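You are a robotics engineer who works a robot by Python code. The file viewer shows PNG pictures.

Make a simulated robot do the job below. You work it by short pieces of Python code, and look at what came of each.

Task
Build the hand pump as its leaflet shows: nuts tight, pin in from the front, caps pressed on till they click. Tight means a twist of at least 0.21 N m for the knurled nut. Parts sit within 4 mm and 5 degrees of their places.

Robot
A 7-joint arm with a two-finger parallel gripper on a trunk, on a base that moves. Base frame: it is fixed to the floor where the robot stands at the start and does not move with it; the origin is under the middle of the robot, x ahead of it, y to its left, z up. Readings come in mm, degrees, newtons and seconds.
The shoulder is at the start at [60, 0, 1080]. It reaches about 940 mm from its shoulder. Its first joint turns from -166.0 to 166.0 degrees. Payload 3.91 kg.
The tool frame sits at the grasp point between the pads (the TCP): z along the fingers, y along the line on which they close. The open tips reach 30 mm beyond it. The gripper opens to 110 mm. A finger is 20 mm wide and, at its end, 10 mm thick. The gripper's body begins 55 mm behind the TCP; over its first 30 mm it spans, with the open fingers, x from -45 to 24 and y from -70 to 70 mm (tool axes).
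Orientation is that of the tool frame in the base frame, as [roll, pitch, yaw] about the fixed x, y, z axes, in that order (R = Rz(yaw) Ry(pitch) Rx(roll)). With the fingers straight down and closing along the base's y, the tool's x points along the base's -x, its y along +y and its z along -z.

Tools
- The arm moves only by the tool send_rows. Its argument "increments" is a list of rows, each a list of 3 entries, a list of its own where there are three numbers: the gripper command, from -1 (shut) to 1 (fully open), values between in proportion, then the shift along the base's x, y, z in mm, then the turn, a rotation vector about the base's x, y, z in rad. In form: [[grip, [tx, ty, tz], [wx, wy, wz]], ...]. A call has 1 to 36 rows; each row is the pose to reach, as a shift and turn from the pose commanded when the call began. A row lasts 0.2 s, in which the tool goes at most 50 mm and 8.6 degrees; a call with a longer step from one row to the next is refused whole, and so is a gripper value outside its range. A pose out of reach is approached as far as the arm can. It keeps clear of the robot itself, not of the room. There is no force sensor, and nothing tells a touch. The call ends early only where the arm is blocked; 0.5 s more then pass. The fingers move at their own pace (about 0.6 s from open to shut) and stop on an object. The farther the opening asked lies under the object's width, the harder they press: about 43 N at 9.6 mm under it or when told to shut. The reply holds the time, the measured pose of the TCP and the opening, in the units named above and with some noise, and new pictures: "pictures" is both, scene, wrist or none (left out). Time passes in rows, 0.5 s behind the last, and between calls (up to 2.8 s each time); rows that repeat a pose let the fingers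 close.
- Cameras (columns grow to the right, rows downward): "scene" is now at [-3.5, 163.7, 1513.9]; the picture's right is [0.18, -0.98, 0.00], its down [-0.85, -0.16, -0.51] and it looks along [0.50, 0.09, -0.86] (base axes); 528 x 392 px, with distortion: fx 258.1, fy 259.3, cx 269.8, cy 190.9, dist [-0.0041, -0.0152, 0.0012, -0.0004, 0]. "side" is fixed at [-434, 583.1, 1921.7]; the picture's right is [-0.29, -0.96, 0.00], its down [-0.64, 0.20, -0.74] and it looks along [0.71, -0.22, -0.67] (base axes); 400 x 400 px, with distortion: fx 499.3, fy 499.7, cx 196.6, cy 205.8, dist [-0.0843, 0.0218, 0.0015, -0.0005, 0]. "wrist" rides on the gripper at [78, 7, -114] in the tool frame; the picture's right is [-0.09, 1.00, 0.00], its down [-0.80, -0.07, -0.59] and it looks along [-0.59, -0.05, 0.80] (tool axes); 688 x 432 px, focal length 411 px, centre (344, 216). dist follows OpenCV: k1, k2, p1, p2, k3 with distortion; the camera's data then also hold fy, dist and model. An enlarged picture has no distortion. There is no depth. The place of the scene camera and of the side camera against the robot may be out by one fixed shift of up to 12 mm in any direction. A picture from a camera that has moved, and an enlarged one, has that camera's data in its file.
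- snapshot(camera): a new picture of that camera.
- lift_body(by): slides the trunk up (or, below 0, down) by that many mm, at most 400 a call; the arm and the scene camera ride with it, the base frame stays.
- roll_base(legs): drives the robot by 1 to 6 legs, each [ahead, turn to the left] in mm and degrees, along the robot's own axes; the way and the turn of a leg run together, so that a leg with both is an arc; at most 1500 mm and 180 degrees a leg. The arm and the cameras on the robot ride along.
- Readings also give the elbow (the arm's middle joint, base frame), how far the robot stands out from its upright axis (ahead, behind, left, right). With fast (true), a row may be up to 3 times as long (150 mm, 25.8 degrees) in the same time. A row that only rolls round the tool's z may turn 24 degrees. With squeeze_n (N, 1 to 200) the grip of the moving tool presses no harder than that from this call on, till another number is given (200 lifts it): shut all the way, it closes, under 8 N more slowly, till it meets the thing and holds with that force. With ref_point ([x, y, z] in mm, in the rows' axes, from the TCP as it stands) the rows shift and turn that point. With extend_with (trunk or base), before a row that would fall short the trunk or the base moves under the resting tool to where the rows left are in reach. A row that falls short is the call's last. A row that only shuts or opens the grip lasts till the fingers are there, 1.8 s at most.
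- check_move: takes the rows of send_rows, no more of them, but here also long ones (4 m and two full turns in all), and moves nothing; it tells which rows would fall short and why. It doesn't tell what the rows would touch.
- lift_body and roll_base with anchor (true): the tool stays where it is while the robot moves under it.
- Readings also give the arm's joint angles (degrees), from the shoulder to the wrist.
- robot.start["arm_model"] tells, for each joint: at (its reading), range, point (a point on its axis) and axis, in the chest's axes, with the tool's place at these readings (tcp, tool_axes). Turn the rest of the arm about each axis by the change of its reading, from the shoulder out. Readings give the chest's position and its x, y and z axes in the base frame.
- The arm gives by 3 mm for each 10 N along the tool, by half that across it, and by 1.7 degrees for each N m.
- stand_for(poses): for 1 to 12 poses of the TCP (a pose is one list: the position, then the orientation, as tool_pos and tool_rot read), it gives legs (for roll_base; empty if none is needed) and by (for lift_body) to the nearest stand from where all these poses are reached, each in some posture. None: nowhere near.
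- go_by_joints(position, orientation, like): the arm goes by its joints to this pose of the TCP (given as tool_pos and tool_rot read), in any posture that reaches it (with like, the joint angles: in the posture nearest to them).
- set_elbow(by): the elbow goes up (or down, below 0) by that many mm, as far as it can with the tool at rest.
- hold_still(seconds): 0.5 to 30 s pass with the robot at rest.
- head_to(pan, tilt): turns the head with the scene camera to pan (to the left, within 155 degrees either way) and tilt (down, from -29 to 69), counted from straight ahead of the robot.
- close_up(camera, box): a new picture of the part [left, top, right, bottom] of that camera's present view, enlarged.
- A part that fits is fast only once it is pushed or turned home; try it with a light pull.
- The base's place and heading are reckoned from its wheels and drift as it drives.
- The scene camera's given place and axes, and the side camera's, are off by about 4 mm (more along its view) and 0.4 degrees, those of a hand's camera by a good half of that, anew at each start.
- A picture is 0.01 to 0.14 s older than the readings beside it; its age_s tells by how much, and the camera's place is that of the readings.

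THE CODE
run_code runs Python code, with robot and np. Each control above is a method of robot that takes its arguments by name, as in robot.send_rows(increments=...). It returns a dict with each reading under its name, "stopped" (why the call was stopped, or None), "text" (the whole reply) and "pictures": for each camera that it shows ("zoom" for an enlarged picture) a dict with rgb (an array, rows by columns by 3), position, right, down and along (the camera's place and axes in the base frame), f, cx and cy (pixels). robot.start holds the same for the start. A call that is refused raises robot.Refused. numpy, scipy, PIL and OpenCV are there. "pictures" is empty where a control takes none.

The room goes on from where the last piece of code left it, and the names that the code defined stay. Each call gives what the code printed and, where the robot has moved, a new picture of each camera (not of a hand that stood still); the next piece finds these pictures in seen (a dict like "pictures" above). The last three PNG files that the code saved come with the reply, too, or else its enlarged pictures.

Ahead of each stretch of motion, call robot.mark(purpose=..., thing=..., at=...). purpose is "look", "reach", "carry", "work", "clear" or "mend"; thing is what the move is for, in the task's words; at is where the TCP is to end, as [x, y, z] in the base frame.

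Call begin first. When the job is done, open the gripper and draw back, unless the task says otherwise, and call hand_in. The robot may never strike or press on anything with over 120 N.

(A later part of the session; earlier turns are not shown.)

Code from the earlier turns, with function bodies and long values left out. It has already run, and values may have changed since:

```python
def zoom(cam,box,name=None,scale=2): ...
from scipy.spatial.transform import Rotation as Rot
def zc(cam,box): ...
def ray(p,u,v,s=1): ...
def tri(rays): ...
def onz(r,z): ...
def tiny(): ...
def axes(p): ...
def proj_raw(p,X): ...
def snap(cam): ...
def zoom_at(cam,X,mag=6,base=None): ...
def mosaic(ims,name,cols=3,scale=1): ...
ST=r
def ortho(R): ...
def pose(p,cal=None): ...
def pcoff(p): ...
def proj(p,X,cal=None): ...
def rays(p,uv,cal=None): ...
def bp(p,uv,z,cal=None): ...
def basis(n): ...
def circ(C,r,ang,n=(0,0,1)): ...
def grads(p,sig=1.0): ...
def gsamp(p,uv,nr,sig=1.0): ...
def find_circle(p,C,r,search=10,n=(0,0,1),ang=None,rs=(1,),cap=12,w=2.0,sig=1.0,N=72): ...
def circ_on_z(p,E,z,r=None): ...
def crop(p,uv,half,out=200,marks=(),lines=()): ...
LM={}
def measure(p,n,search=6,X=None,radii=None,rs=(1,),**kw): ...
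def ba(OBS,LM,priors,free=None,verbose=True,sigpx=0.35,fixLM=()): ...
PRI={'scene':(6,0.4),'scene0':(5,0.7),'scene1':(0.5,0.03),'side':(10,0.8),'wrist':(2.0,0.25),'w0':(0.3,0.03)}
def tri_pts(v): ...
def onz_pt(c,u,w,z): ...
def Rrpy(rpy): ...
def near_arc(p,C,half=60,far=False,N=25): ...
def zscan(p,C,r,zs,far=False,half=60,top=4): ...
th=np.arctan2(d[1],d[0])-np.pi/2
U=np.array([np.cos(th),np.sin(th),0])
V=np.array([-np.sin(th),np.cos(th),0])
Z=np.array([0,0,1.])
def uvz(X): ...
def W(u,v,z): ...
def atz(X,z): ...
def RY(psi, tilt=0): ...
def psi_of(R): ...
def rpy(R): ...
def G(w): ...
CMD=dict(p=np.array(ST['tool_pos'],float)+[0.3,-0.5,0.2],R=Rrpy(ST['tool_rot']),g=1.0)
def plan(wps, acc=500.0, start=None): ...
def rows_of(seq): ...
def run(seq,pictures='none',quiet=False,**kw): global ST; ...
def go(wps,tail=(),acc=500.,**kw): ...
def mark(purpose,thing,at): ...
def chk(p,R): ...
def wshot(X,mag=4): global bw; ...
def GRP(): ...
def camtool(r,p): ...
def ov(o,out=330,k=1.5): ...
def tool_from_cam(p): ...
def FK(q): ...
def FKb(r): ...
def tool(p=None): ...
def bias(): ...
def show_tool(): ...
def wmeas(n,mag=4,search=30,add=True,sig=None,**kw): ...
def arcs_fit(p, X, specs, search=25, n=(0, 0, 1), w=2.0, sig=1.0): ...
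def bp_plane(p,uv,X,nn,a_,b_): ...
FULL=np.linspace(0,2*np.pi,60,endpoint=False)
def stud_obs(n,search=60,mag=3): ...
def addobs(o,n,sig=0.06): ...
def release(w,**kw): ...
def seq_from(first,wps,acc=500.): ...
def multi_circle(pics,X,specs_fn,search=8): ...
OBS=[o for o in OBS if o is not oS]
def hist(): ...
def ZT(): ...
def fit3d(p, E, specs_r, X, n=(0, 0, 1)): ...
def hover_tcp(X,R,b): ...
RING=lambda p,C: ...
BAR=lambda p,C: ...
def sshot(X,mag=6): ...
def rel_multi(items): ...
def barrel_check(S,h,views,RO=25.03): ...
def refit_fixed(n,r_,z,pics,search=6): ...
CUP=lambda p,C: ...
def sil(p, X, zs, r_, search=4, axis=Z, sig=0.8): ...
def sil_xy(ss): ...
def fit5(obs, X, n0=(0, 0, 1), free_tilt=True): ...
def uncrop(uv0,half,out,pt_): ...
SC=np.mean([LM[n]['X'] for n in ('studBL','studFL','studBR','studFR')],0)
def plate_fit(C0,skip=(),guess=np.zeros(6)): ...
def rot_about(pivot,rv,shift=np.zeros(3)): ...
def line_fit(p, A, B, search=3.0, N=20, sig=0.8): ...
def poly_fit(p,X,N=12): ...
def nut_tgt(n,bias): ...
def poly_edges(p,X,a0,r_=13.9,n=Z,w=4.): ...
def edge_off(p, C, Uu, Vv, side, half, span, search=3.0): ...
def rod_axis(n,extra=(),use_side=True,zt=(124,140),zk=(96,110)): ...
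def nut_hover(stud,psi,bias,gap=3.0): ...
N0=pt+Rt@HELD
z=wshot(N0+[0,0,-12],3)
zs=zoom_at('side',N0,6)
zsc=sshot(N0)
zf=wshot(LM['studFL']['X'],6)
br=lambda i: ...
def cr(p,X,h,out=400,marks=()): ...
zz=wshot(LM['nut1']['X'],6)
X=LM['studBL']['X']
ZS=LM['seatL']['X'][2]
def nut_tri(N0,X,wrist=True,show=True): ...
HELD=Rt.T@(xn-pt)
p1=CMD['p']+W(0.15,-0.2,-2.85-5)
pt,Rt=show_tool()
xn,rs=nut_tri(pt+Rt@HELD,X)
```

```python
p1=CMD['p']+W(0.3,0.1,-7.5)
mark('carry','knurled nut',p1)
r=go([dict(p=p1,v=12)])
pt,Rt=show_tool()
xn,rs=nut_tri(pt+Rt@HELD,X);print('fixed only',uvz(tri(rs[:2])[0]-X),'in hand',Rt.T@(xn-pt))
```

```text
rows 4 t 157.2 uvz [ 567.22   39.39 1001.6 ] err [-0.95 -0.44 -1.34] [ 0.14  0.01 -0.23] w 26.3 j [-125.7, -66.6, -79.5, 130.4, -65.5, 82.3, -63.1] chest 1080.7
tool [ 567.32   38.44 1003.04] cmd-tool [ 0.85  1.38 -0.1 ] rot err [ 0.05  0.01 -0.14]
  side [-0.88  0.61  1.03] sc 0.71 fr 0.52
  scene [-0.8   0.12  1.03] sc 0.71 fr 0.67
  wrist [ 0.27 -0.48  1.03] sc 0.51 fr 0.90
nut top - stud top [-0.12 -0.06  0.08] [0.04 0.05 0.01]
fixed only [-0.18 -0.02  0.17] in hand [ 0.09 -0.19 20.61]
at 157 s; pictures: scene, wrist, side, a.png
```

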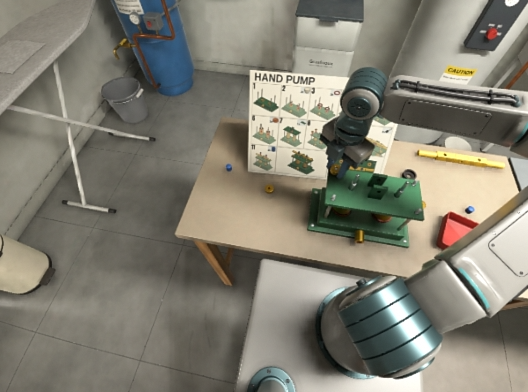

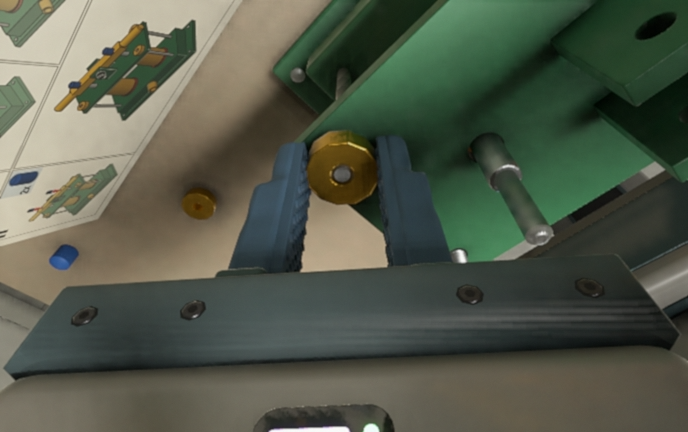

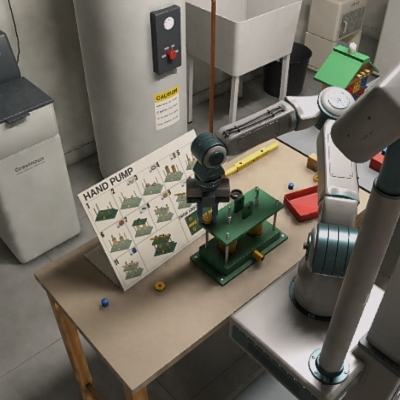

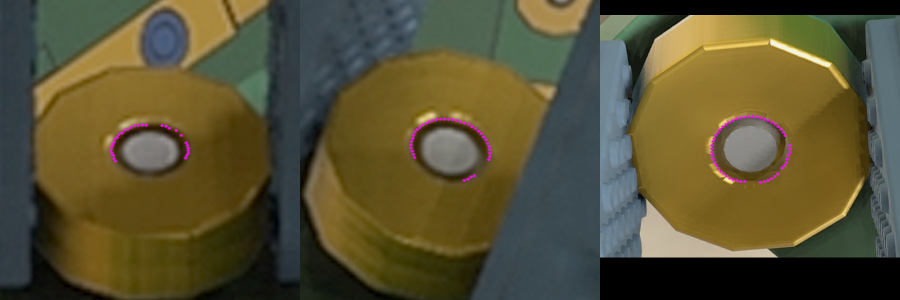

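```python
def nut_state(stud,name=None):
    # stud tip against the nut's top face, from the hand camera
    pt,Rt=tool();N0=pt+Rt@HELD;p=wshot(N0,5);X=LM['stud'+stud]['X']
    sc,r_,a0=poly_fit2(p,N0,(psi_of(Rt))%30)
    return p
p1=CMD['p']+W(0,0,-5.0)
mark('work','knurled nut',p1)
r=go([dict(p=p1,v=10)])
pt,Rt=show_tool()
def nut_look(stud,name='a.png'):
    pt,Rt=tool();N0=pt+Rt@HELD;X=LM['stud'+stud]['X']
    ps=[wshot(N0,5),zoom_at('side',X,6),sshot(X)]
    o=arcs_fit(ps[0],atz(N0,X[2]),[(3.0,0,FULL)],50,w=3)
    c,d=rays(ps[0],o['uv']);q=Rt.T@(c-pt);dd=Rt.T@d[0];t=(HELD[0]-q[0])/dd[0];s_=q+t*dd
    print('stud tip in hand',s_,'=> above nut top %.2f'%(HELD[2]-s_[2]),'sc %.2f'%o['score'])
    mosaic([cr(ps[0],N0,17,400,[(o['E'],(255,0,255))])]+[cr(p,X-[0,0,8],26) for p in ps[1:]],name,3)
    return HELD[2]-s_[2]
HELD=np.array([0.2,-0.12,19.5])
nut_look('BL')
```

```text
rows 3 t 157.9 uvz [ 567.13   39.43 1001.5 ] err [-1.04 -0.4   3.56] [ 0.09 -0.21 -0.43] w 26.0 j [-125.7, -66.5, -79.7, 130.4, -65.6, 82.1, -62.9] chest 1080.9
tool [ 567.56   38.34 1003.45] cmd-tool [ 0.61  1.49 -5.51] rot err [ 0.19 -0.01 -0.4 ]
stud tip in hand [ 0.2  -0.14 20.68] => above nut top -1.18 sc 0.67
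at 158 s; pictures: scene, wrist, side, a.png
```

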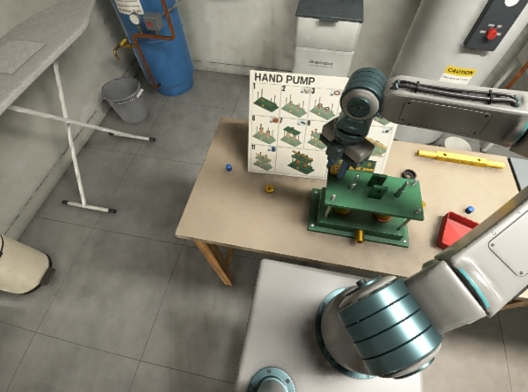

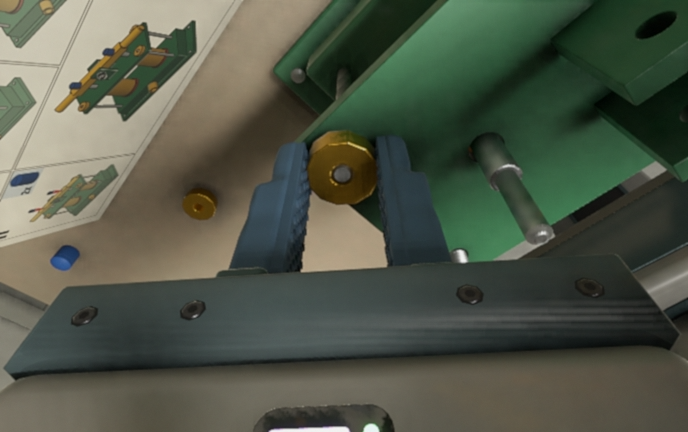

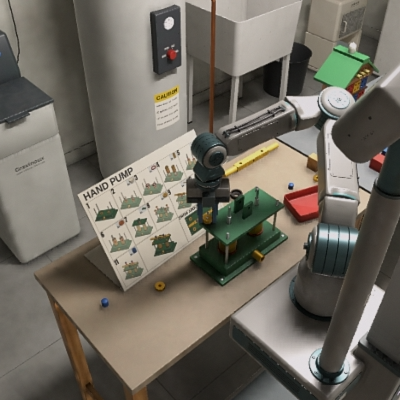

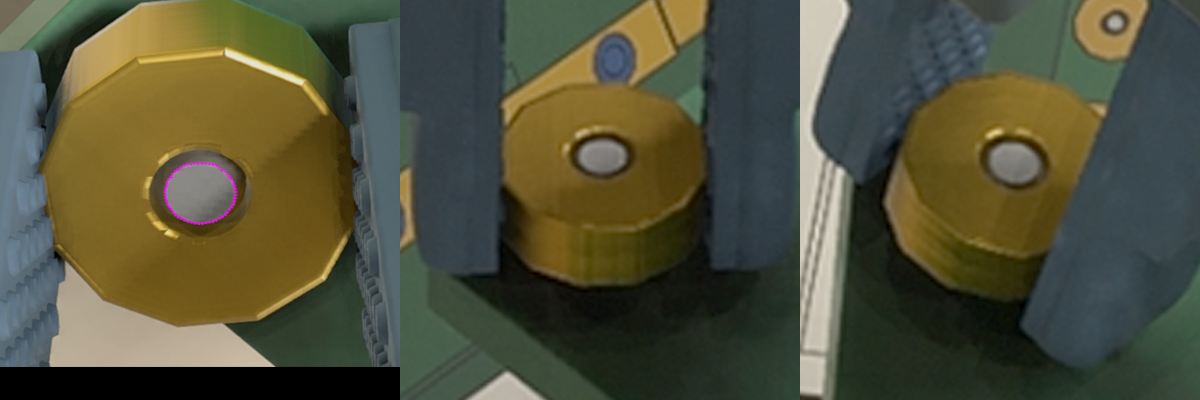

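```python
def turn_seq(deg,step=20.,g=None,start=None):
    S=start or CMD;n=max(1,int(np.ceil(abs(deg)/step)))
    # eased at both ends
    if n>=3: w=np.r_[0.6,np.ones(n-1),0.6]
    else: w=np.ones(n)
    a=np.cumsum(w)/w.sum()*deg
    return [(S['g'] if g is None else g,S['p'].copy(),Rot.from_rotvec(np.radians(-b)*Z).as_matrix()@S['R']) for b in a]
mark('work','knurled nut',CMD['p'])
r=run(turn_seq(120))
pt,Rt=show_tool();print(uvz(r['elbow']),[l for l in r['text'].split('\n') if 'allow' in l])
nut_look('BL')
```

```text
rows 7 t 159.7 uvz [567.85  40.31 998.9 ] err [-0.32  0.49  0.96] [ 0.16 -0.15  0.27] w 25.2 j [-123.8, -42.7, -92.2, 130.4, -51.4, 60.1, 42.4] chest 1080.2
tool [568.73  38.26 999.71] cmd-tool [-0.56  1.57 -1.77] rot err [ 0.21 -0.12  0.25]
[ 398.65 -229.35 1357.  ] ["joints allow a turn about the tool's z of: [170.0, -230.0]"]
stud tip in hand [ 0.2  -0.14 18.28] => above nut top 1.22 sc 0.63
at 160 s; pictures: scene, wrist, side, a.png
```

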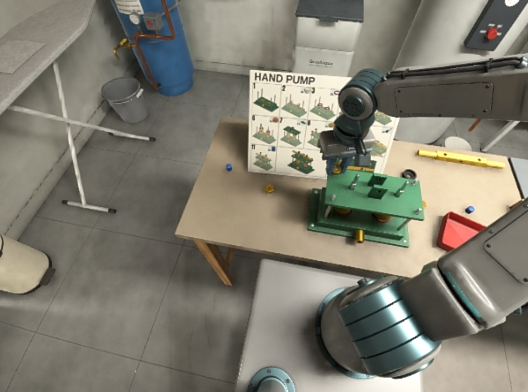

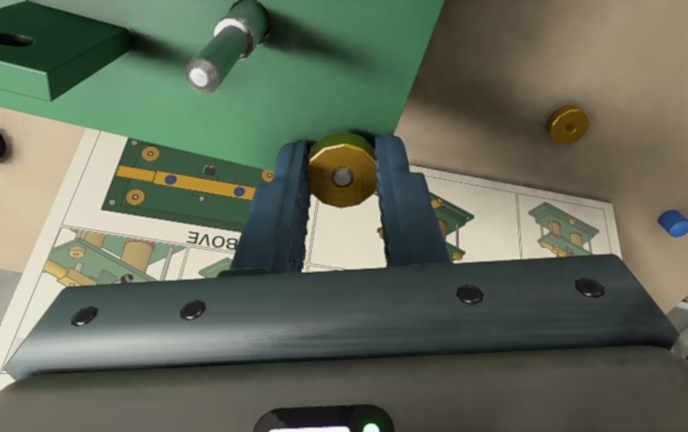

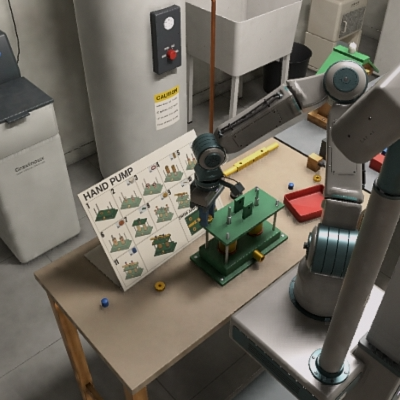

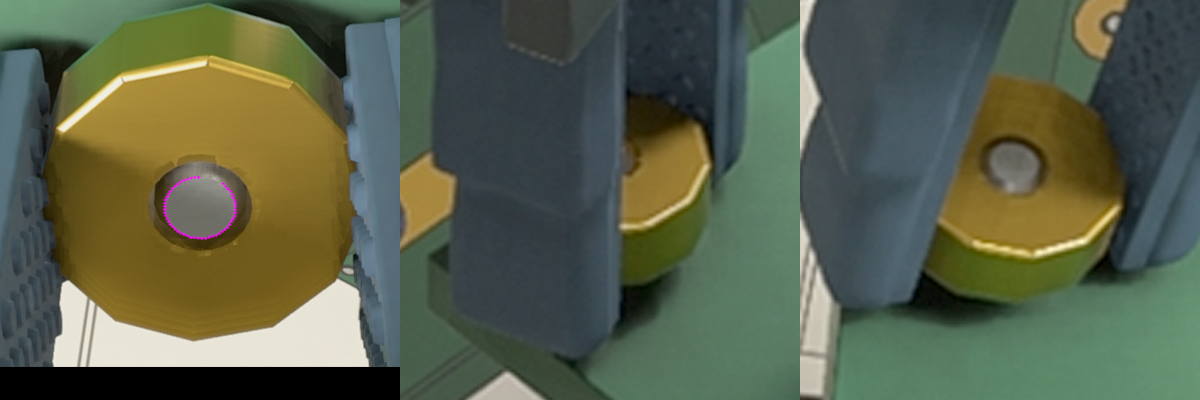

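```python
def poly12(p,X,a0=None,r_=13.9,search=10):
    # centre and facet angle of the nut's top outline (known size), on the plane through X
    def pts_(C,a):
        an=np.radians(a+30*np.arange(12))+th;nr3=np.c_[np.cos(an),np.sin(an),0*an];tg=np.c_[-np.sin(an),np.cos(an),0*an]
        P=C+nr3[:,None]*r_+tg[:,None]*(np.linspace(-.8,.8,5)*r_*np.tan(np.pi/12))[None,:,None]
        uv=proj(p,P.reshape(-1,3)).reshape(12,5,2);t=uv[:,-1]-uv[:,0];nr=np.c_[t[:,1],-t[:,0]];nr/=np.linalg.norm(nr,axis=1)[:,None]
        return uv,np.repeat(nr[:,None],5,1)
    g=np.arange(-search,search+.1,1.0 if search<8 else 2.0);off=np.stack(np.meshgrid(g,g),-1).reshape(-1,2);best=None
    for a in (np.arange(0,30,1.5) if a0 is None else [a0]):
        uv,nr=pts_(X,a);Gm=gsamp(p,uv.reshape(1,-1,2)+off[:,None],nr.reshape(1,-1,2),1.5 if p['cam']=='wrist' else 0.8);sc=(Gm/(Gm+15)).mean(1)
        if best is None or sc.max()>best[0]: best=(sc.max(),a,off[sc.argmax()])
    C=bp(p,proj(p,X)[0]+best[2],X[2])[0];uv,nr=pts_(C,best[1])
    return dict(p=p,C=C,a=best[1],score=best[0],E=uv.reshape(-1,2),uv=proj(p,C)[0])
def nut_look(stud,name='a.png',save=True):
    pt,Rt=tool();N0=pt+Rt@HELD;X=LM['stud'+stud]['X']
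    p=wshot(N0,5)
    o=arcs_fit(p,N0,[(3.0,0,FULL)],60,w=3)
    h=poly12(p,N0,search=30)
    # both lie on the stud's axis: parallax along the tool's x gives the height difference
    c,_=pose(p);qs=Rt.T@(o['C']-c);qn=Rt.T@(h['C']-c);D=qs[2]
    dz=D*(1-qn[0]/qs[0]) if False else abs(Rt.T@(pt-c))[0]*(qn[2]/abs(qn[0])-qs[2]/abs(qs[0]))
    rel=(h['a']-psi_of(Rt)+15)%30-15
    print('stud tip above nut top %.2f'%dz,'nut in hand',Rt.T@(h['C']-pt),'facet vs pads %.1f'%rel,'sc %.2f %.2f'%(o['score'],h['score']))
    if save: mosaic([cr(p,N0,17,400,[(o['E'],(255,0,255)),(h['E'],(0,255,255))])]+[cr(q,X-[0,0,8],26) for q in (zoom_at('side',X,6),sshot(X))],name,3)
    return dz,rel
nut_look('BL')
```

```text
stud tip above nut top 0.40 nut in hand [-0.31 -0.32 19.5 ] facet vs pads 6.7 sc 0.61 0.40
at 160 s; pictures: a.png
```

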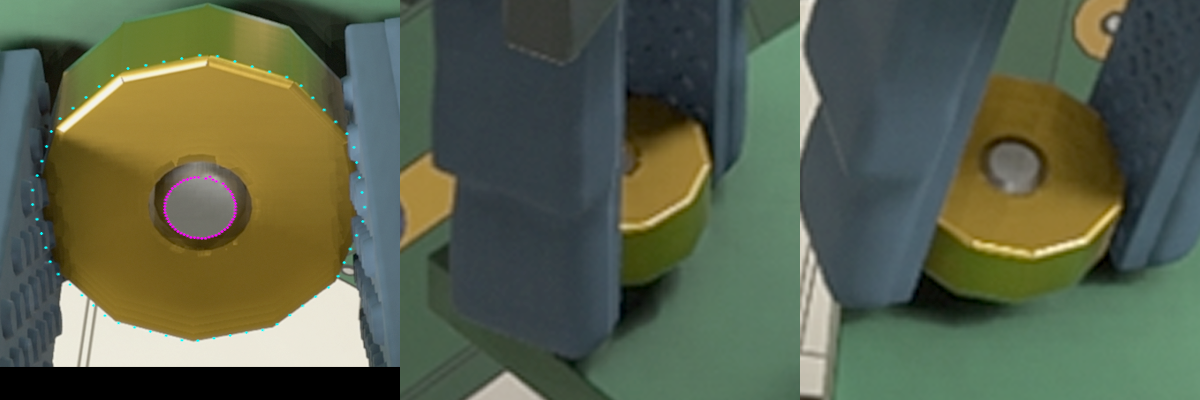

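```python
def poly12_(p,X,**k): return poly12(p,X,r_=13.55,**k)
def nut_look(stud,name='a.png',save=True):
    pt,Rt=tool();N0=pt+Rt@HELD;X=LM['stud'+stud]['X']
    p=wshot(N0,5)
    o=arcs_fit(p,N0,[(3.0,0,FULL)],70,w=3)
    h=poly12_(p,N0,search=36)
    c,_=pose(p);qs=Rt.T@(o['C']-c);qn=Rt.T@(h['C']-c)
    dz=78.3*(qn[2]/abs(qn[0])-qs[2]/abs(qs[0]))
    rel=(h['a']-psi_of(Rt)+15)%30-15
    print('stud tip above nut top %.2f'%dz,'nut in hand',Rt.T@(h['C']-pt),'stud z in hand %.2f'%(78.3*qs[2]/abs(qs[0])+(Rt.T@(c-pt))[2]),'facet vs pads %.1f'%rel,'sc %.2f %.2f'%(o['score'],h['score']))
    if save: mosaic([cr(p,N0,17,400,[(o['E'],(255,0,255)),(h['E'],(0,255,255))])]+[cr(q,X-[0,0,8],26) for q in (zoom_at('side',X,6),sshot(X))],name,3)
    return dz,rel
nut_look('BL',save=False)
def allow(r): return [l for l in r['text'].split('\n') if 'allow' in l]
mark('work','knurled nut',CMD['p'])
sq=turn_seq(160);print(robot.check_move(increments=rows_of(sq))['text'])
r=run(sq,squeeze_n=35)
pt,Rt=show_tool();print(uvz(r['elbow']),allow(r))
nut_look('BL')
```

```text
stud tip above nut top 0.08 nut in hand [-0.5  -0.18 19.5 ] stud z in hand 15.83 facet vs pads 6.7 sc 0.61 0.49
every row is in reach
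rows 9 t 161.9 uvz [567.    39.38 999.6 ] err [-1.17 -0.45  1.66] [-0.15 -0.13  0.27] w 25.3 j [-143.7, -15.1, -126.4, 130.6, -18.6, 41.8, 170.2] chest 1080.7
tool [567.26  39.39 998.75] cmd-tool [ 0.91  0.44 -0.82] rot err [-0.13 -0.2   0.24]
[ 335.43  -77.21 1444.5 ] ["joints allow a turn about the tool's z of: [10.0, -360.0]"]
stud tip above nut top 0.84 nut in hand [-0.32 -0.17 19.5 ] stud z in hand 15.36 facet vs pads 7.8 sc 0.80 0.40
at 162 s; pictures: scene, wrist, side, a.png
```

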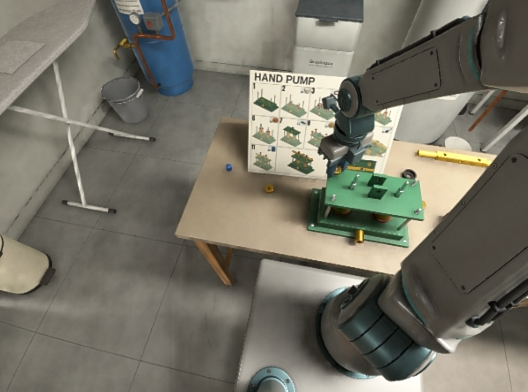

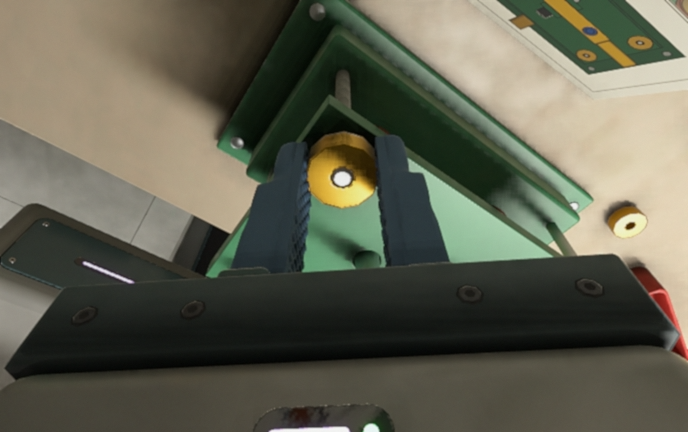

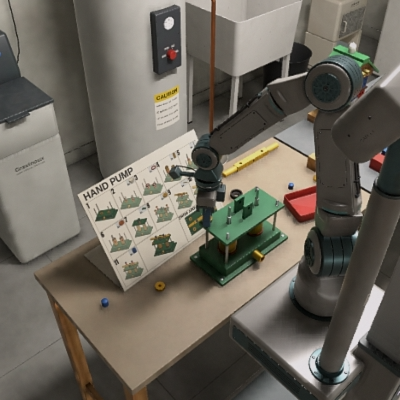

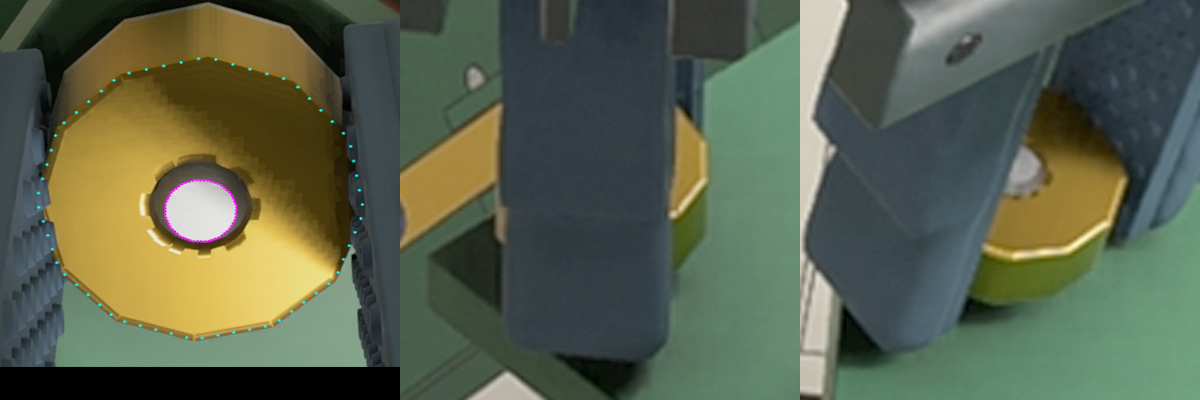

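```python
def stroke(back,fwd,sq=35,opening=40):
    s1=release(opening);st=dict(g=s1[-1][0],p=s1[-1][1],R=s1[-1][2])
    s2=turn_seq(-back,23.5,start=st);st=dict(g=-1,p=s2[-1][1],R=s2[-1][2])
    s3=[(-1,st['p'],st['R'])];s4=turn_seq(fwd,22,start=st)
    return s1+s2+s3,s4
a,b_=stroke(338,330)
print(len(a),len(b_),robot.check_move(increments=rows_of(a+b_))['text'])
```

```text
18 16 would fall short: row 10, 11, 12, 13, 14, 15, 16, 17, 18, 19, 20, 21, 22, 23, 24, 25, 26 (row 10: joint 3, 7 at its end (1 is at the shoulder); short by 1.0 mm and 157.0 degrees; another posture of the arm reaches the last pose; with extend_with the robot looks for a place from which the rows are in reach)
at 162 s; pictures: scene, wrist, side
```

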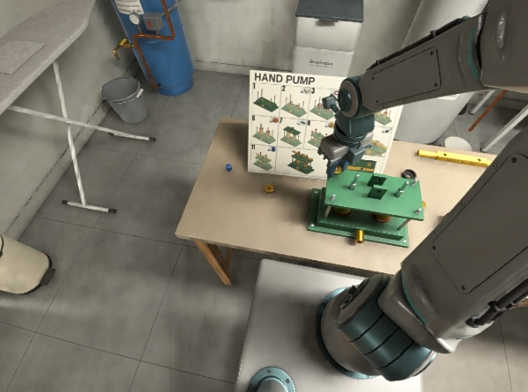

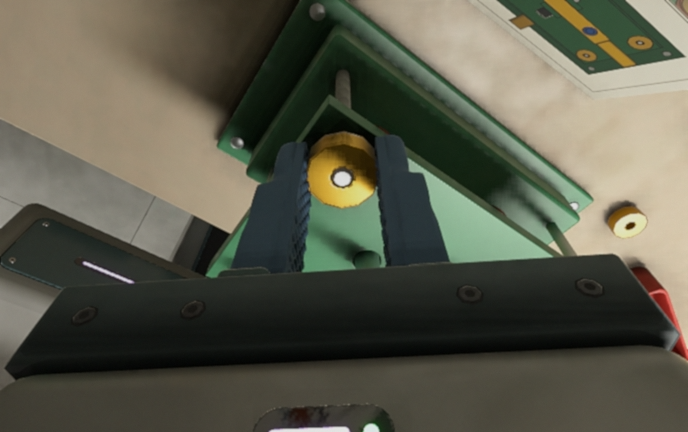

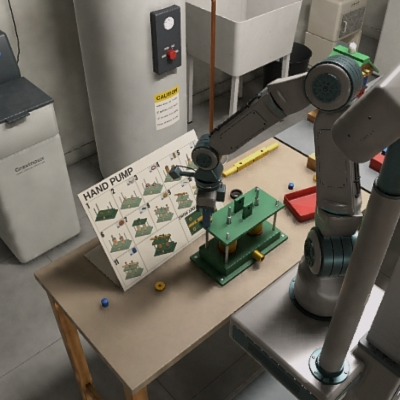

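```python
def rows_of(seq):
    out=[];prev=np.zeros(3)
    for g,x,R in seq:
        rv=Rot.from_matrix(R@CMD['R'].T).as_rotvec();a=np.linalg.norm(rv)
        if a>1e-6: rv=min([rv/a*(a+2*np.pi*k) for k in (-1,0,1)],key=lambda q:np.linalg.norm(q-prev))
        prev=rv;out.append([float(g),[float(a) for a in x-CMD['p']],[float(a) for a in rv]])
    return out
print(robot.check_move(increments=rows_of(a+b_))['text'])
tiny()
```

```text
every row is in reach
at 162 s; pictures: scene, wrist, side, t.png
```

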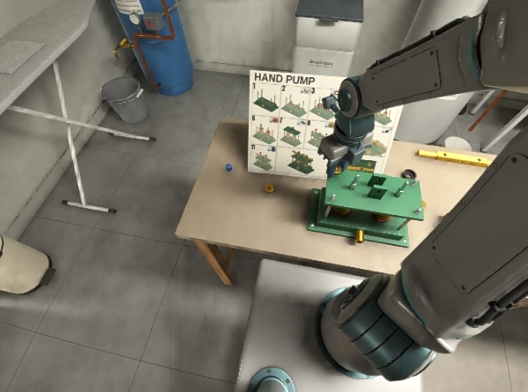

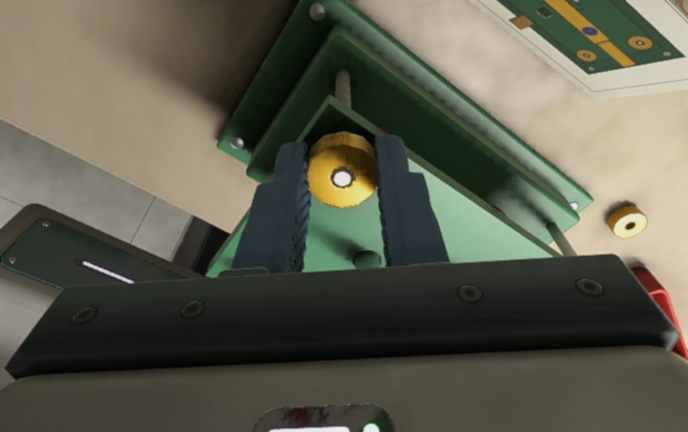

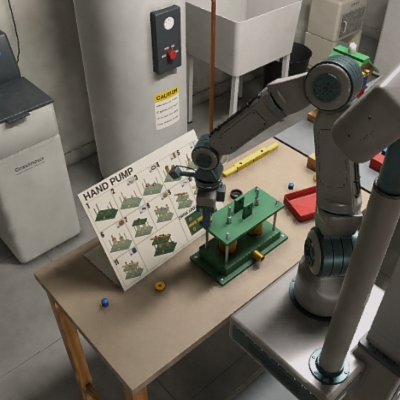

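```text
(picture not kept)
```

```python
def rewind(back,opening=40):
    s1=release(opening);st=dict(g=s1[-1][0],p=s1[-1][1],R=s1[-1][2])
    return run(s1+turn_seq(-back,23.5,start=st))
def regrip_turn(fwd,sq=35):
    st=dict(g=-1,p=CMD['p'].copy(),R=CMD['R'].copy())
    return run([(-1,st['p'],st['R'])]+turn_seq(fwd,22,start=st),squeeze_n=sq)
mark('work','knurled nut',CMD['p'])
r=rewind(338);print(uvz(r['elbow']),allow(r));show_tool()
nut_look('BL','b.png')
print(robot.check_move(increments=rows_of(turn_seq(330,22)))['text'])
```

```text
rows 17 t 166.0 uvz [567.87  38.88 997.  ] err [-0.3  -0.94 -0.94] [0.1  0.03 0.37] w 40.2 j [-125.9, -66.8, -80.2, 130.5, -66.0, 82.1, -121.6] chest 1079.1
[ 454.93 -291.46 1235.1 ] ["joints allow a turn about the tool's z of: [350.0, -50.0]"]
tool [569.11  38.08 996.6 ] cmd-tool [-0.94  1.75  1.33] rot err [0.12 0.04 0.38]
stud tip above nut top 0.77 nut in hand [-2.42 -0.66 19.5 ] stud z in hand 12.12 facet vs pads -0.4 sc 0.42 0.46
every row is in reach
at 166 s; pictures: scene, wrist, side, b.png
```

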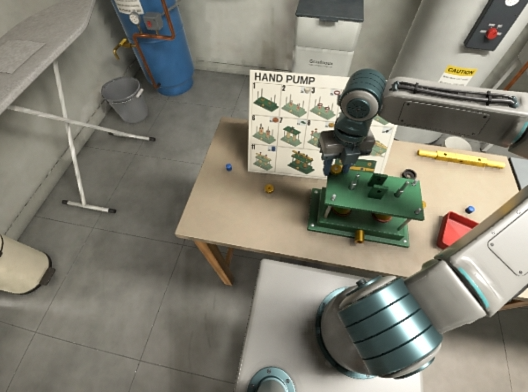

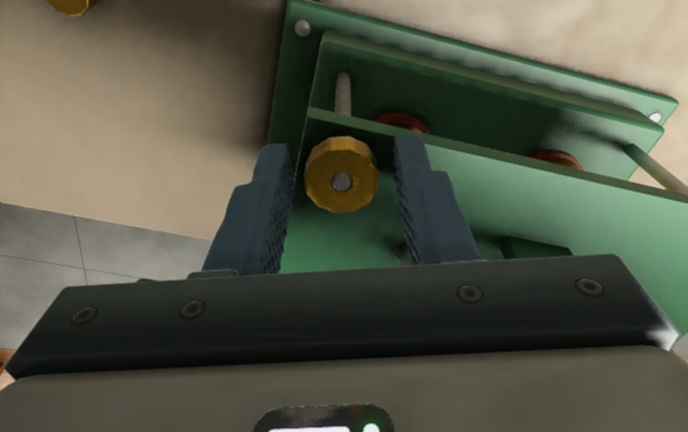

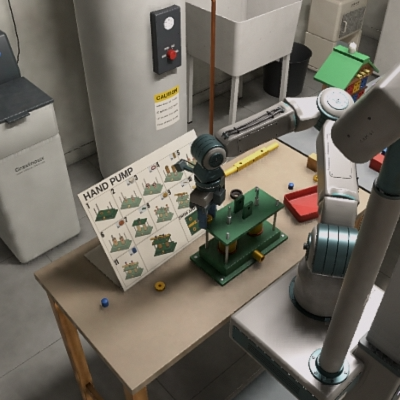

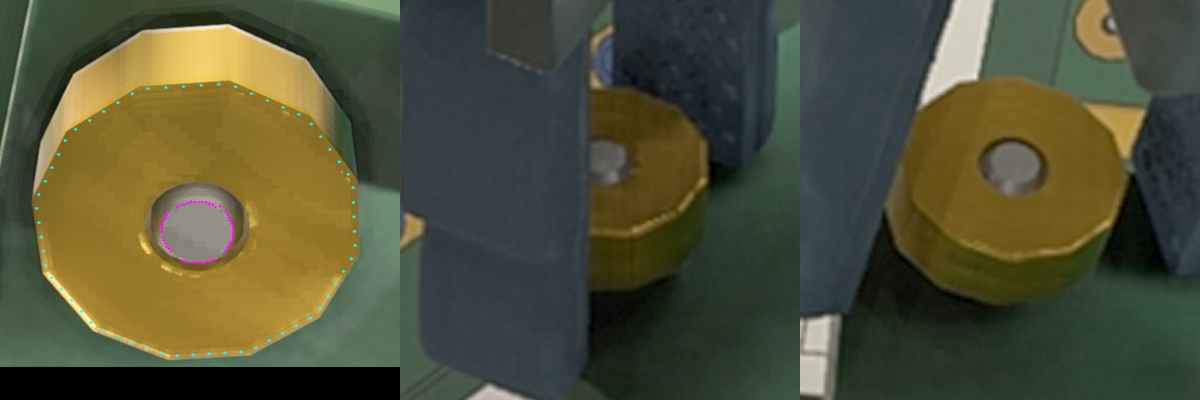

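```python
HELD=np.array([0.0,-0.15,16.3])
mark('work','knurled nut',CMD['p'])
r=regrip_turn(330);print(uvz(r['elbow']),allow(r));show_tool()
nut_look('BL')
```

```text
rows 17 t 170.9 uvz [566.78  39.37 996.  ] err [-1.39 -0.46 -1.94] [ 0.07 -0.07 -0.13] w 27.0 j [-143.9, -15.5, -126.7, 130.8, -19.0, 41.2, 162.9] chest 1080.2
[ 337.16  -80.72 1441.6 ] ["joints allow a turn about the tool's z of: [20.0, -360.0]"]
tool [568.07  38.14 997.43] cmd-tool [0.1  1.69 0.5 ] rot err [-0.07 -0.31 -0.15]
stud tip above nut top 1.67 nut in hand [-0.17 -0.17 16.3 ] stud z in hand 11.65 facet vs pads 0.2 sc 0.81 0.47
at 171 s; pictures: scene, wrist, side, a.png
```

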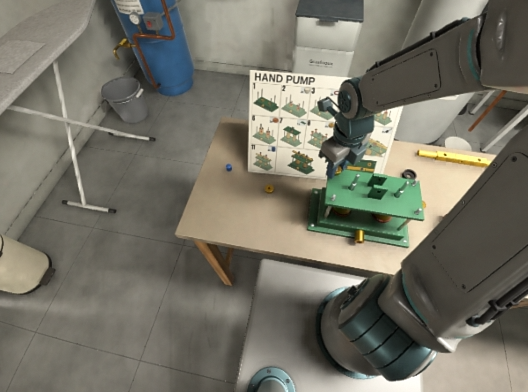

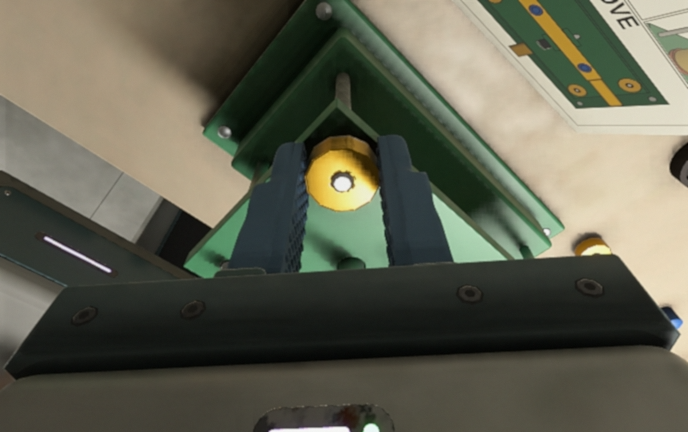

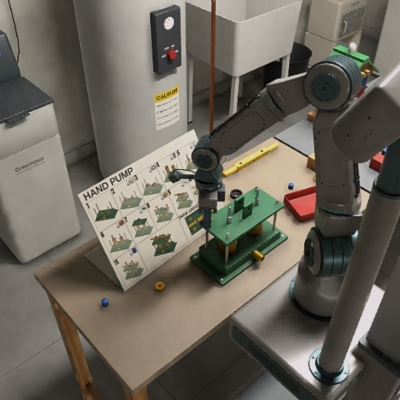

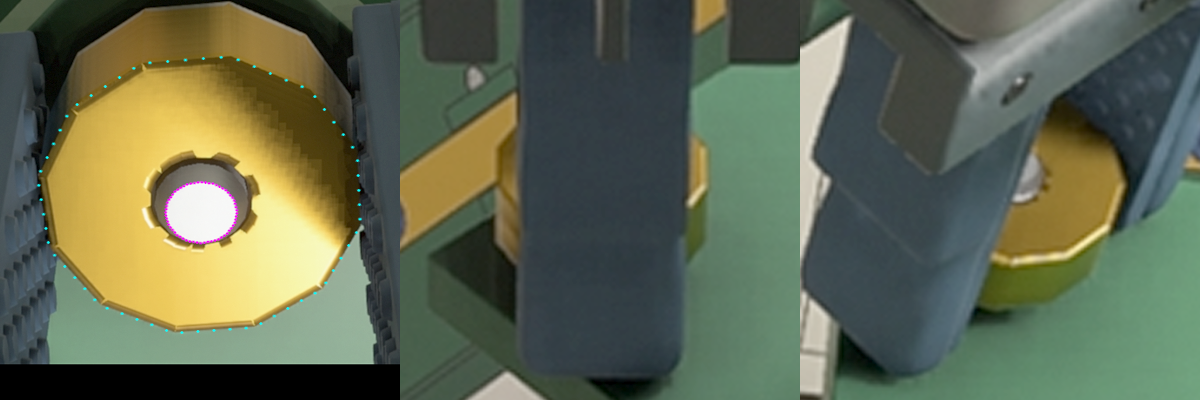

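```python
mark('work','knurled nut',CMD['p'])
r=rewind(360);print(uvz(r['elbow']),allow(r))
r=regrip_turn(360);print(uvz(r['elbow']),allow(r));show_tool()
nut_look('BL')
```

```text
rows 18 t 175.6 uvz [568.77  38.92 998.3 ] err [ 0.6  -0.9   0.36] [-0.15  0.13 -0.23] w 39.7 j [-126.7, -69.6, -78.8, 130.4, -67.3, 85.2, -149.7] chest 1080.0
[ 461.47 -298.65 1219.5 ] ["joints allow a turn about the tool's z of: [360.0, -20.0]"]
rows 19 t 180.7 uvz [568.85  39.1  996.3 ] err [ 0.68 -0.72 -1.64] [-0.14 -0.01 -0.13] w 26.9 j [-142.9, -15.8, -125.4, 130.7, -19.7, 41.6, 163.5] chest 1080.3
[ 337.94  -86.33 1438.9 ] ["joints allow a turn about the tool's z of: [20.0, -360.0]"]
tool [567.93  37.99 997.67] cmd-tool [0.24 1.83 0.27] rot err [-0.11 -0.21 -0.1 ]
stud tip above nut top 2.99 nut in hand [ 1.04 -0.06 16.3 ] stud z in hand 12.28 facet vs pads 0.1 sc 0.78 0.43
at 181 s; pictures: scene, wrist, side, a.png
```

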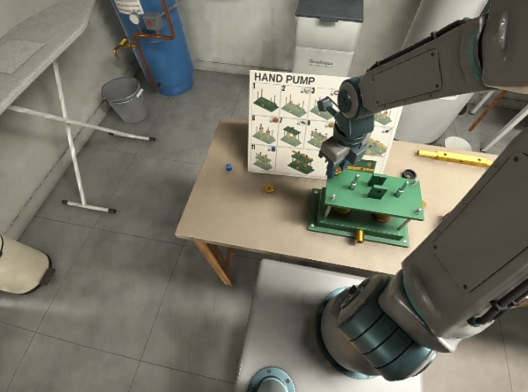

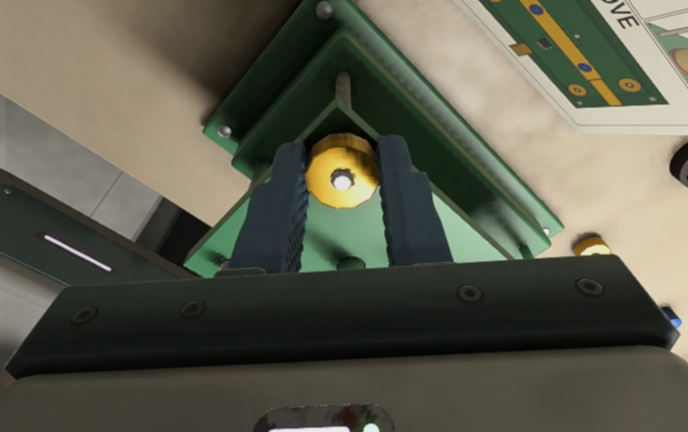

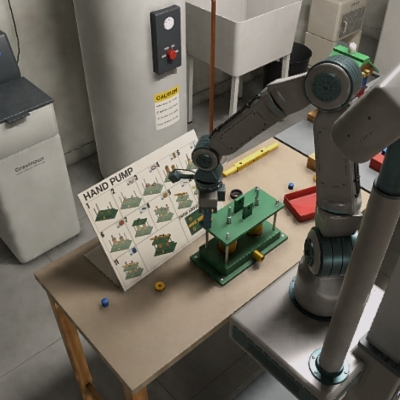

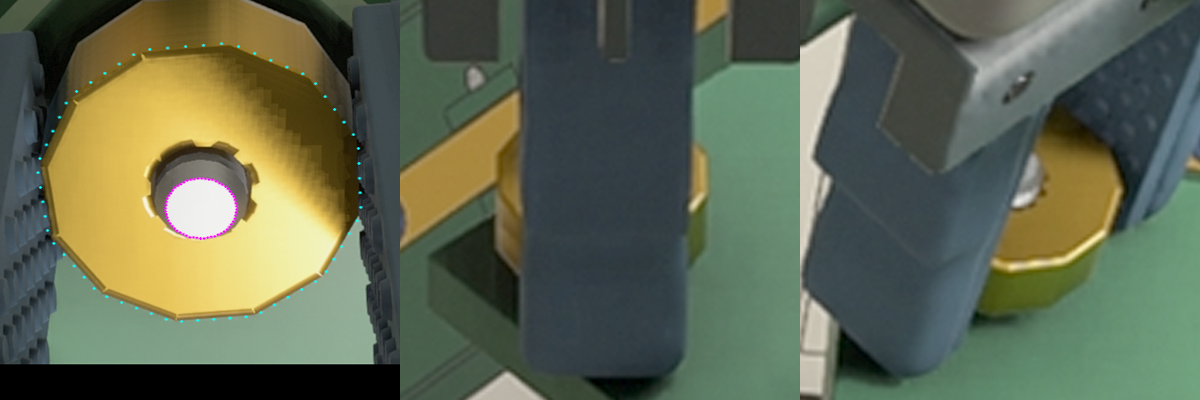

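```python
def twist():
    pt,Rt=tool();e1=np.degrees(Rot.from_matrix(Rt@CMD['R'].T).as_rotvec())[2];e2=np.degrees(Rot.from_matrix(Rrpy(ST['tool_rot'])@CMD['R'].T).as_rotvec())[2]
    return (e1+e2)/2
HELD=np.array([0.0,-0.15,18.0])
mark('work','knurled nut',CMD['p'])
r=rewind(360)
r=regrip_turn(180);tot=180
while True:
    dz,rel=nut_look('BL');tw=twist();print('turned',tot,'twist %.2f'%tw)
    if tw>0.6 or abs(rel)>3 or tot>=360: break
    r=run(turn_seq(45,22.5));tot+=45
```

```text
rows 18 t 184.9 uvz [567.14  39.21 996.9 ] err [-1.03 -0.62 -1.04] [-0.22  0.2  -0.13] w 40.0 j [-126.2, -67.6, -79.7, 130.5, -66.4, 83.2, -150.7] chest 1079.8
rows 11 t 188.0 uvz [566.06  39.25 996.9 ] err [-2.1  -0.58 -1.04] [ 0.15 -0.13 -0.03] w 26.6 j [-126.9, -29.7, -102.4, 130.8, -39.5, 49.4, 2.9] chest 1079.3
stud tip above nut top 3.72 nut in hand [ 0.16  0.01 18.  ] stud z in hand 11.81 facet vs pads 0.0 sc 0.47 0.50
turned 180 twist -0.03
rows 2 t 189.2 uvz [565.96  39.51 996.8 ] err [-2.21 -0.31 -1.14] [ 0.12 -0.29  0.07] w 26.6 j [-132.7, -21.6, -112.3, 130.9, -29.2, 44.1, 37.7] chest 1079.4
stud tip above nut top 4.09 nut in hand [ 0.34  0.03 18.  ] stud z in hand 11.72 facet vs pads 0.0 sc 0.44 0.50
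turned 225 twist 0.01
rows 2 t 190.6 uvz [566.05  39.7  996.6 ] err [-2.12 -0.13 -1.34] [ 0.14  0.01 -0.03] w 26.6 j [-138.6, -17.5, -120.3, 130.8, -22.5, 42.3, 76.3] chest 1078.7
stud tip above nut top 4.21 nut in hand [ 0.35 -0.12 18.  ] stud z in hand 11.61 facet vs pads 0.0 sc 0.66 0.43
turned 270 twist -0.04
rows 2 t 191.4 uvz [566.92  39.2  996.  ] err [-1.25 -0.63 -1.94] [ 0.01 -0.1   0.17] w 26.6 j [-140.2, -16.8, -122.2, 130.7, -21.4, 42.0, 120.0] chest 1078.7
stud tip above nut top 4.21 nut in hand [ 0.34  0.03 18.  ] stud z in hand 11.60 facet vs pads -0.1 sc 0.72 0.42
turned 315 twist 0.12
rows 2 t 192.3 uvz [567.23  39.17 995.9 ] err [-0.94 -0.66 -2.04] [ 0.07 -0.07 -0.03] w 26.6 j [-142.8, -16.0, -125.3, 130.7, -19.8, 41.7, 163.5] chest 1079.1
stud tip above nut top 4.12 nut in hand [ 0.17 -0.13 18.  ] stud z in hand 11.42 facet vs pads 1.5 sc 0.74 0.44
turned 360 twist -0.01
at 192 s; pictures: scene, wrist, side, a.png
```

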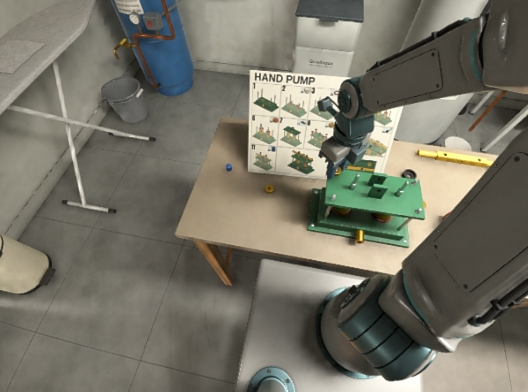

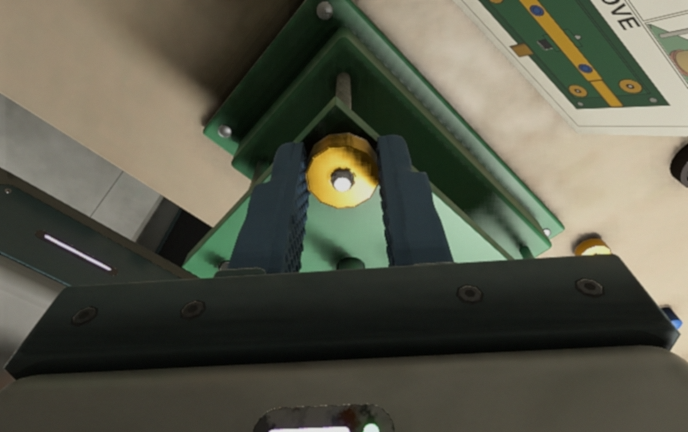

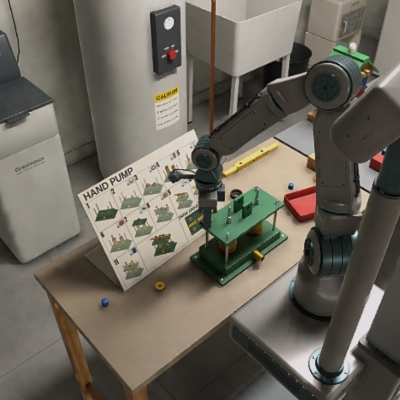

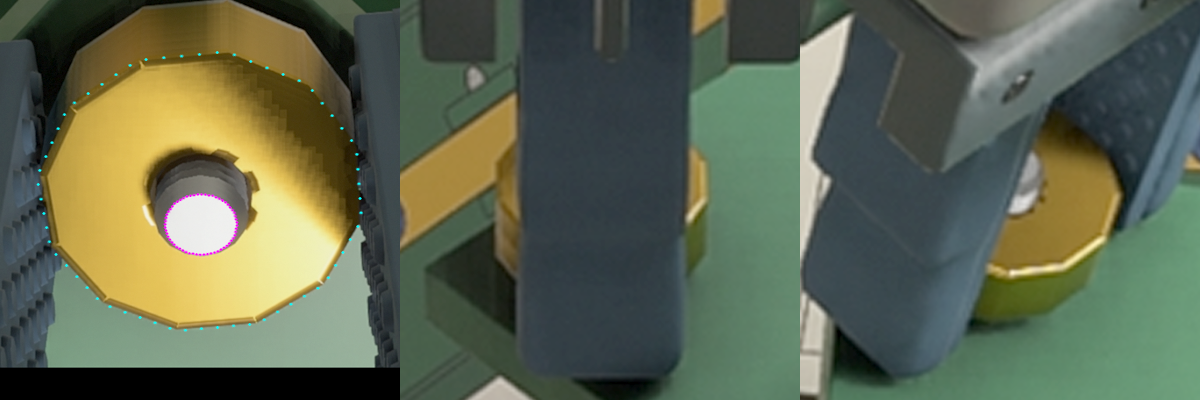

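```python
def plate_pose(verbose=True,edges=None):
    C=atz(SC,ZS+88.6);M=np.c_[U,V,Z];ob=[]
    segs=edges or [((-55,105),(-55,60)),((-55,25),(-55,-25)),((-55,-60),(-55,-105)),((-45,114.85),(0,114.85)),((55,-30),(55,-75)),((-45,-114.85),(20,-114.85))]
    ims=[]
    for a,b_ in segs:
        A=C+M@[*a,0];B=C+M@[*b_,0]
        for cam in ('side','scene'):
            p=zoom_at('side',(A+B)/2,6) if cam=='side' else sshot((A+B)/2)
            E=line_fit(p,A,B,3.5);n=np.cross(B-A,Z);n/=np.linalg.norm(n);n*=np.sign(n@((A+B)/2-C))
            d=(bp(p,E,C[2])-A)@n;print(cam,a,b_,'out %.2f sd %.2f'%(np.median(d),d.std()))
    X=C-20.2*U+[0,0,34.2];rs=[]
    for p in (zoom_at('side',X,6),sshot(X)):
        o=arcs_fit(p,X,[(4.6,0,FULL)],5,n=-U,w=1.5,sig=0.8);c,d=rays(p,o['uv']);rs.append((c,d[0]))
    x,e=tri(rs);print('front lug hole',uvz(x-atz(SC,ZS)),np.round(e,2))
plate_pose()
zs=zoom_at('side',atz(SC,ZS+80),3.5);zsc=sshot(atz(SC,ZS+80),4)
mosaic([zs,zsc],'b.png',2,1.5)
```

```text
side (-55, 105) (-55, 60) out -1.27 sd 0.19
scene (-55, 105) (-55, 60) out -1.29 sd 0.17
side (-55, 25) (-55, -25) out -1.91 sd 0.02
scene (-55, 25) (-55, -25) out -1.59 sd 0.03
side (-55, -60) (-55, -105) out 1.96 sd 0.00
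scene (-55, -60) (-55, -105) out 1.57 sd 0.01
side (-45, 114.85) (0, 114.85) out 0.03 sd 0.27
scene (-45, 114.85) (0, 114.85) out 0.31 sd 0.07
side (55, -30) (55, -75) out 1.59 sd 0.33
scene (55, -30) (55, -75) out 1.41 sd 0.18
side (-45, -114.85) (20, -114.85) out 2.29 sd 0.12
scene (-45, -114.85) (20, -114.85) out 1.37 sd 0.07
front lug hole [-19.     1.01 124.61] [0.06 0.06]
at 192 s; pictures: b.png
```

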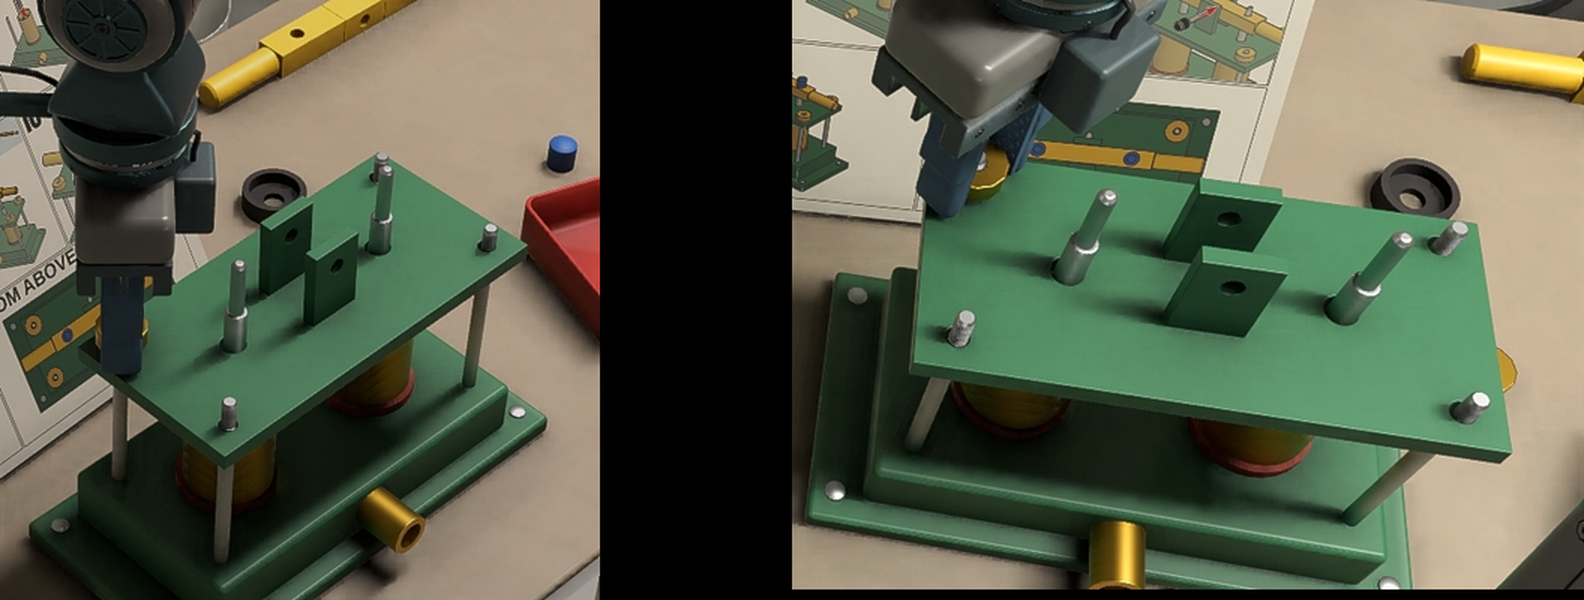

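```python
def plate_lift():
    # rise of the plate at its front edge, left / middle / right, as seen by the fixed cameras
    C=atz(SC,ZS+88.6);M=np.c_[U,V,Z];out=[]
    for a,b_ in [((-55,100),(-55,70)),((-55,20),(-55,-20)),((-55,-70),(-55,-100))]:
        A=C+M@[*a,0];B=C+M@[*b_,0];row=[]
        for cam in ('side','scene'):
            p=zoom_at('side',(A+B)/2,6) if cam=='side' else sshot((A+B)/2)
            best=None
            for dz in np.arange(-2,5,0.1):
                sc=0
                for off in (0,-9.6):
                    uv=proj(p,np.linspace(A,B,12)+[0,0,dz+off]);t=uv[-1]-uv[0];nr=np.array([t[1],-t[0]])/np.linalg.norm(t);g=gsamp(p,uv,nr,0.8);sc+=np.median(g/(g+30))
                if best is None or sc>best[0]: best=(sc,dz)
            row.append(round(float(best[1]),1))
        out.append(row)
    print('front edge rise L/M/R [side,scene]',out);return out
plate_lift()
mark('mend','knurled nut',CMD['p'])
r=run(turn_seq(-170,22));nut_look('BL');plate_lift()
```

```text
front edge rise L/M/R [side,scene] [[2.0, 2.1], [3.7, 3.6], [4.9, 4.9]]
rows 9 t 194.4 uvz [567.89  38.43 997.5 ] err [-0.28 -1.39 -0.44] [-0.14  0.02  0.17] w 26.6 j [-124.0, -46.7, -90.3, 130.6, -54.6, 63.4, 27.8] chest 1079.0
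stud tip above nut top 3.77 nut in hand [ 0.86  0.07 18.  ] stud z in hand 12.88 facet vs pads 0.8 sc 0.53 0.53
front edge rise L/M/R [side,scene] [[1.9, 2.1], [1.1, 0.8], [0.3, 0.1]]
at 194 s; pictures: scene, wrist, side, a.png
```

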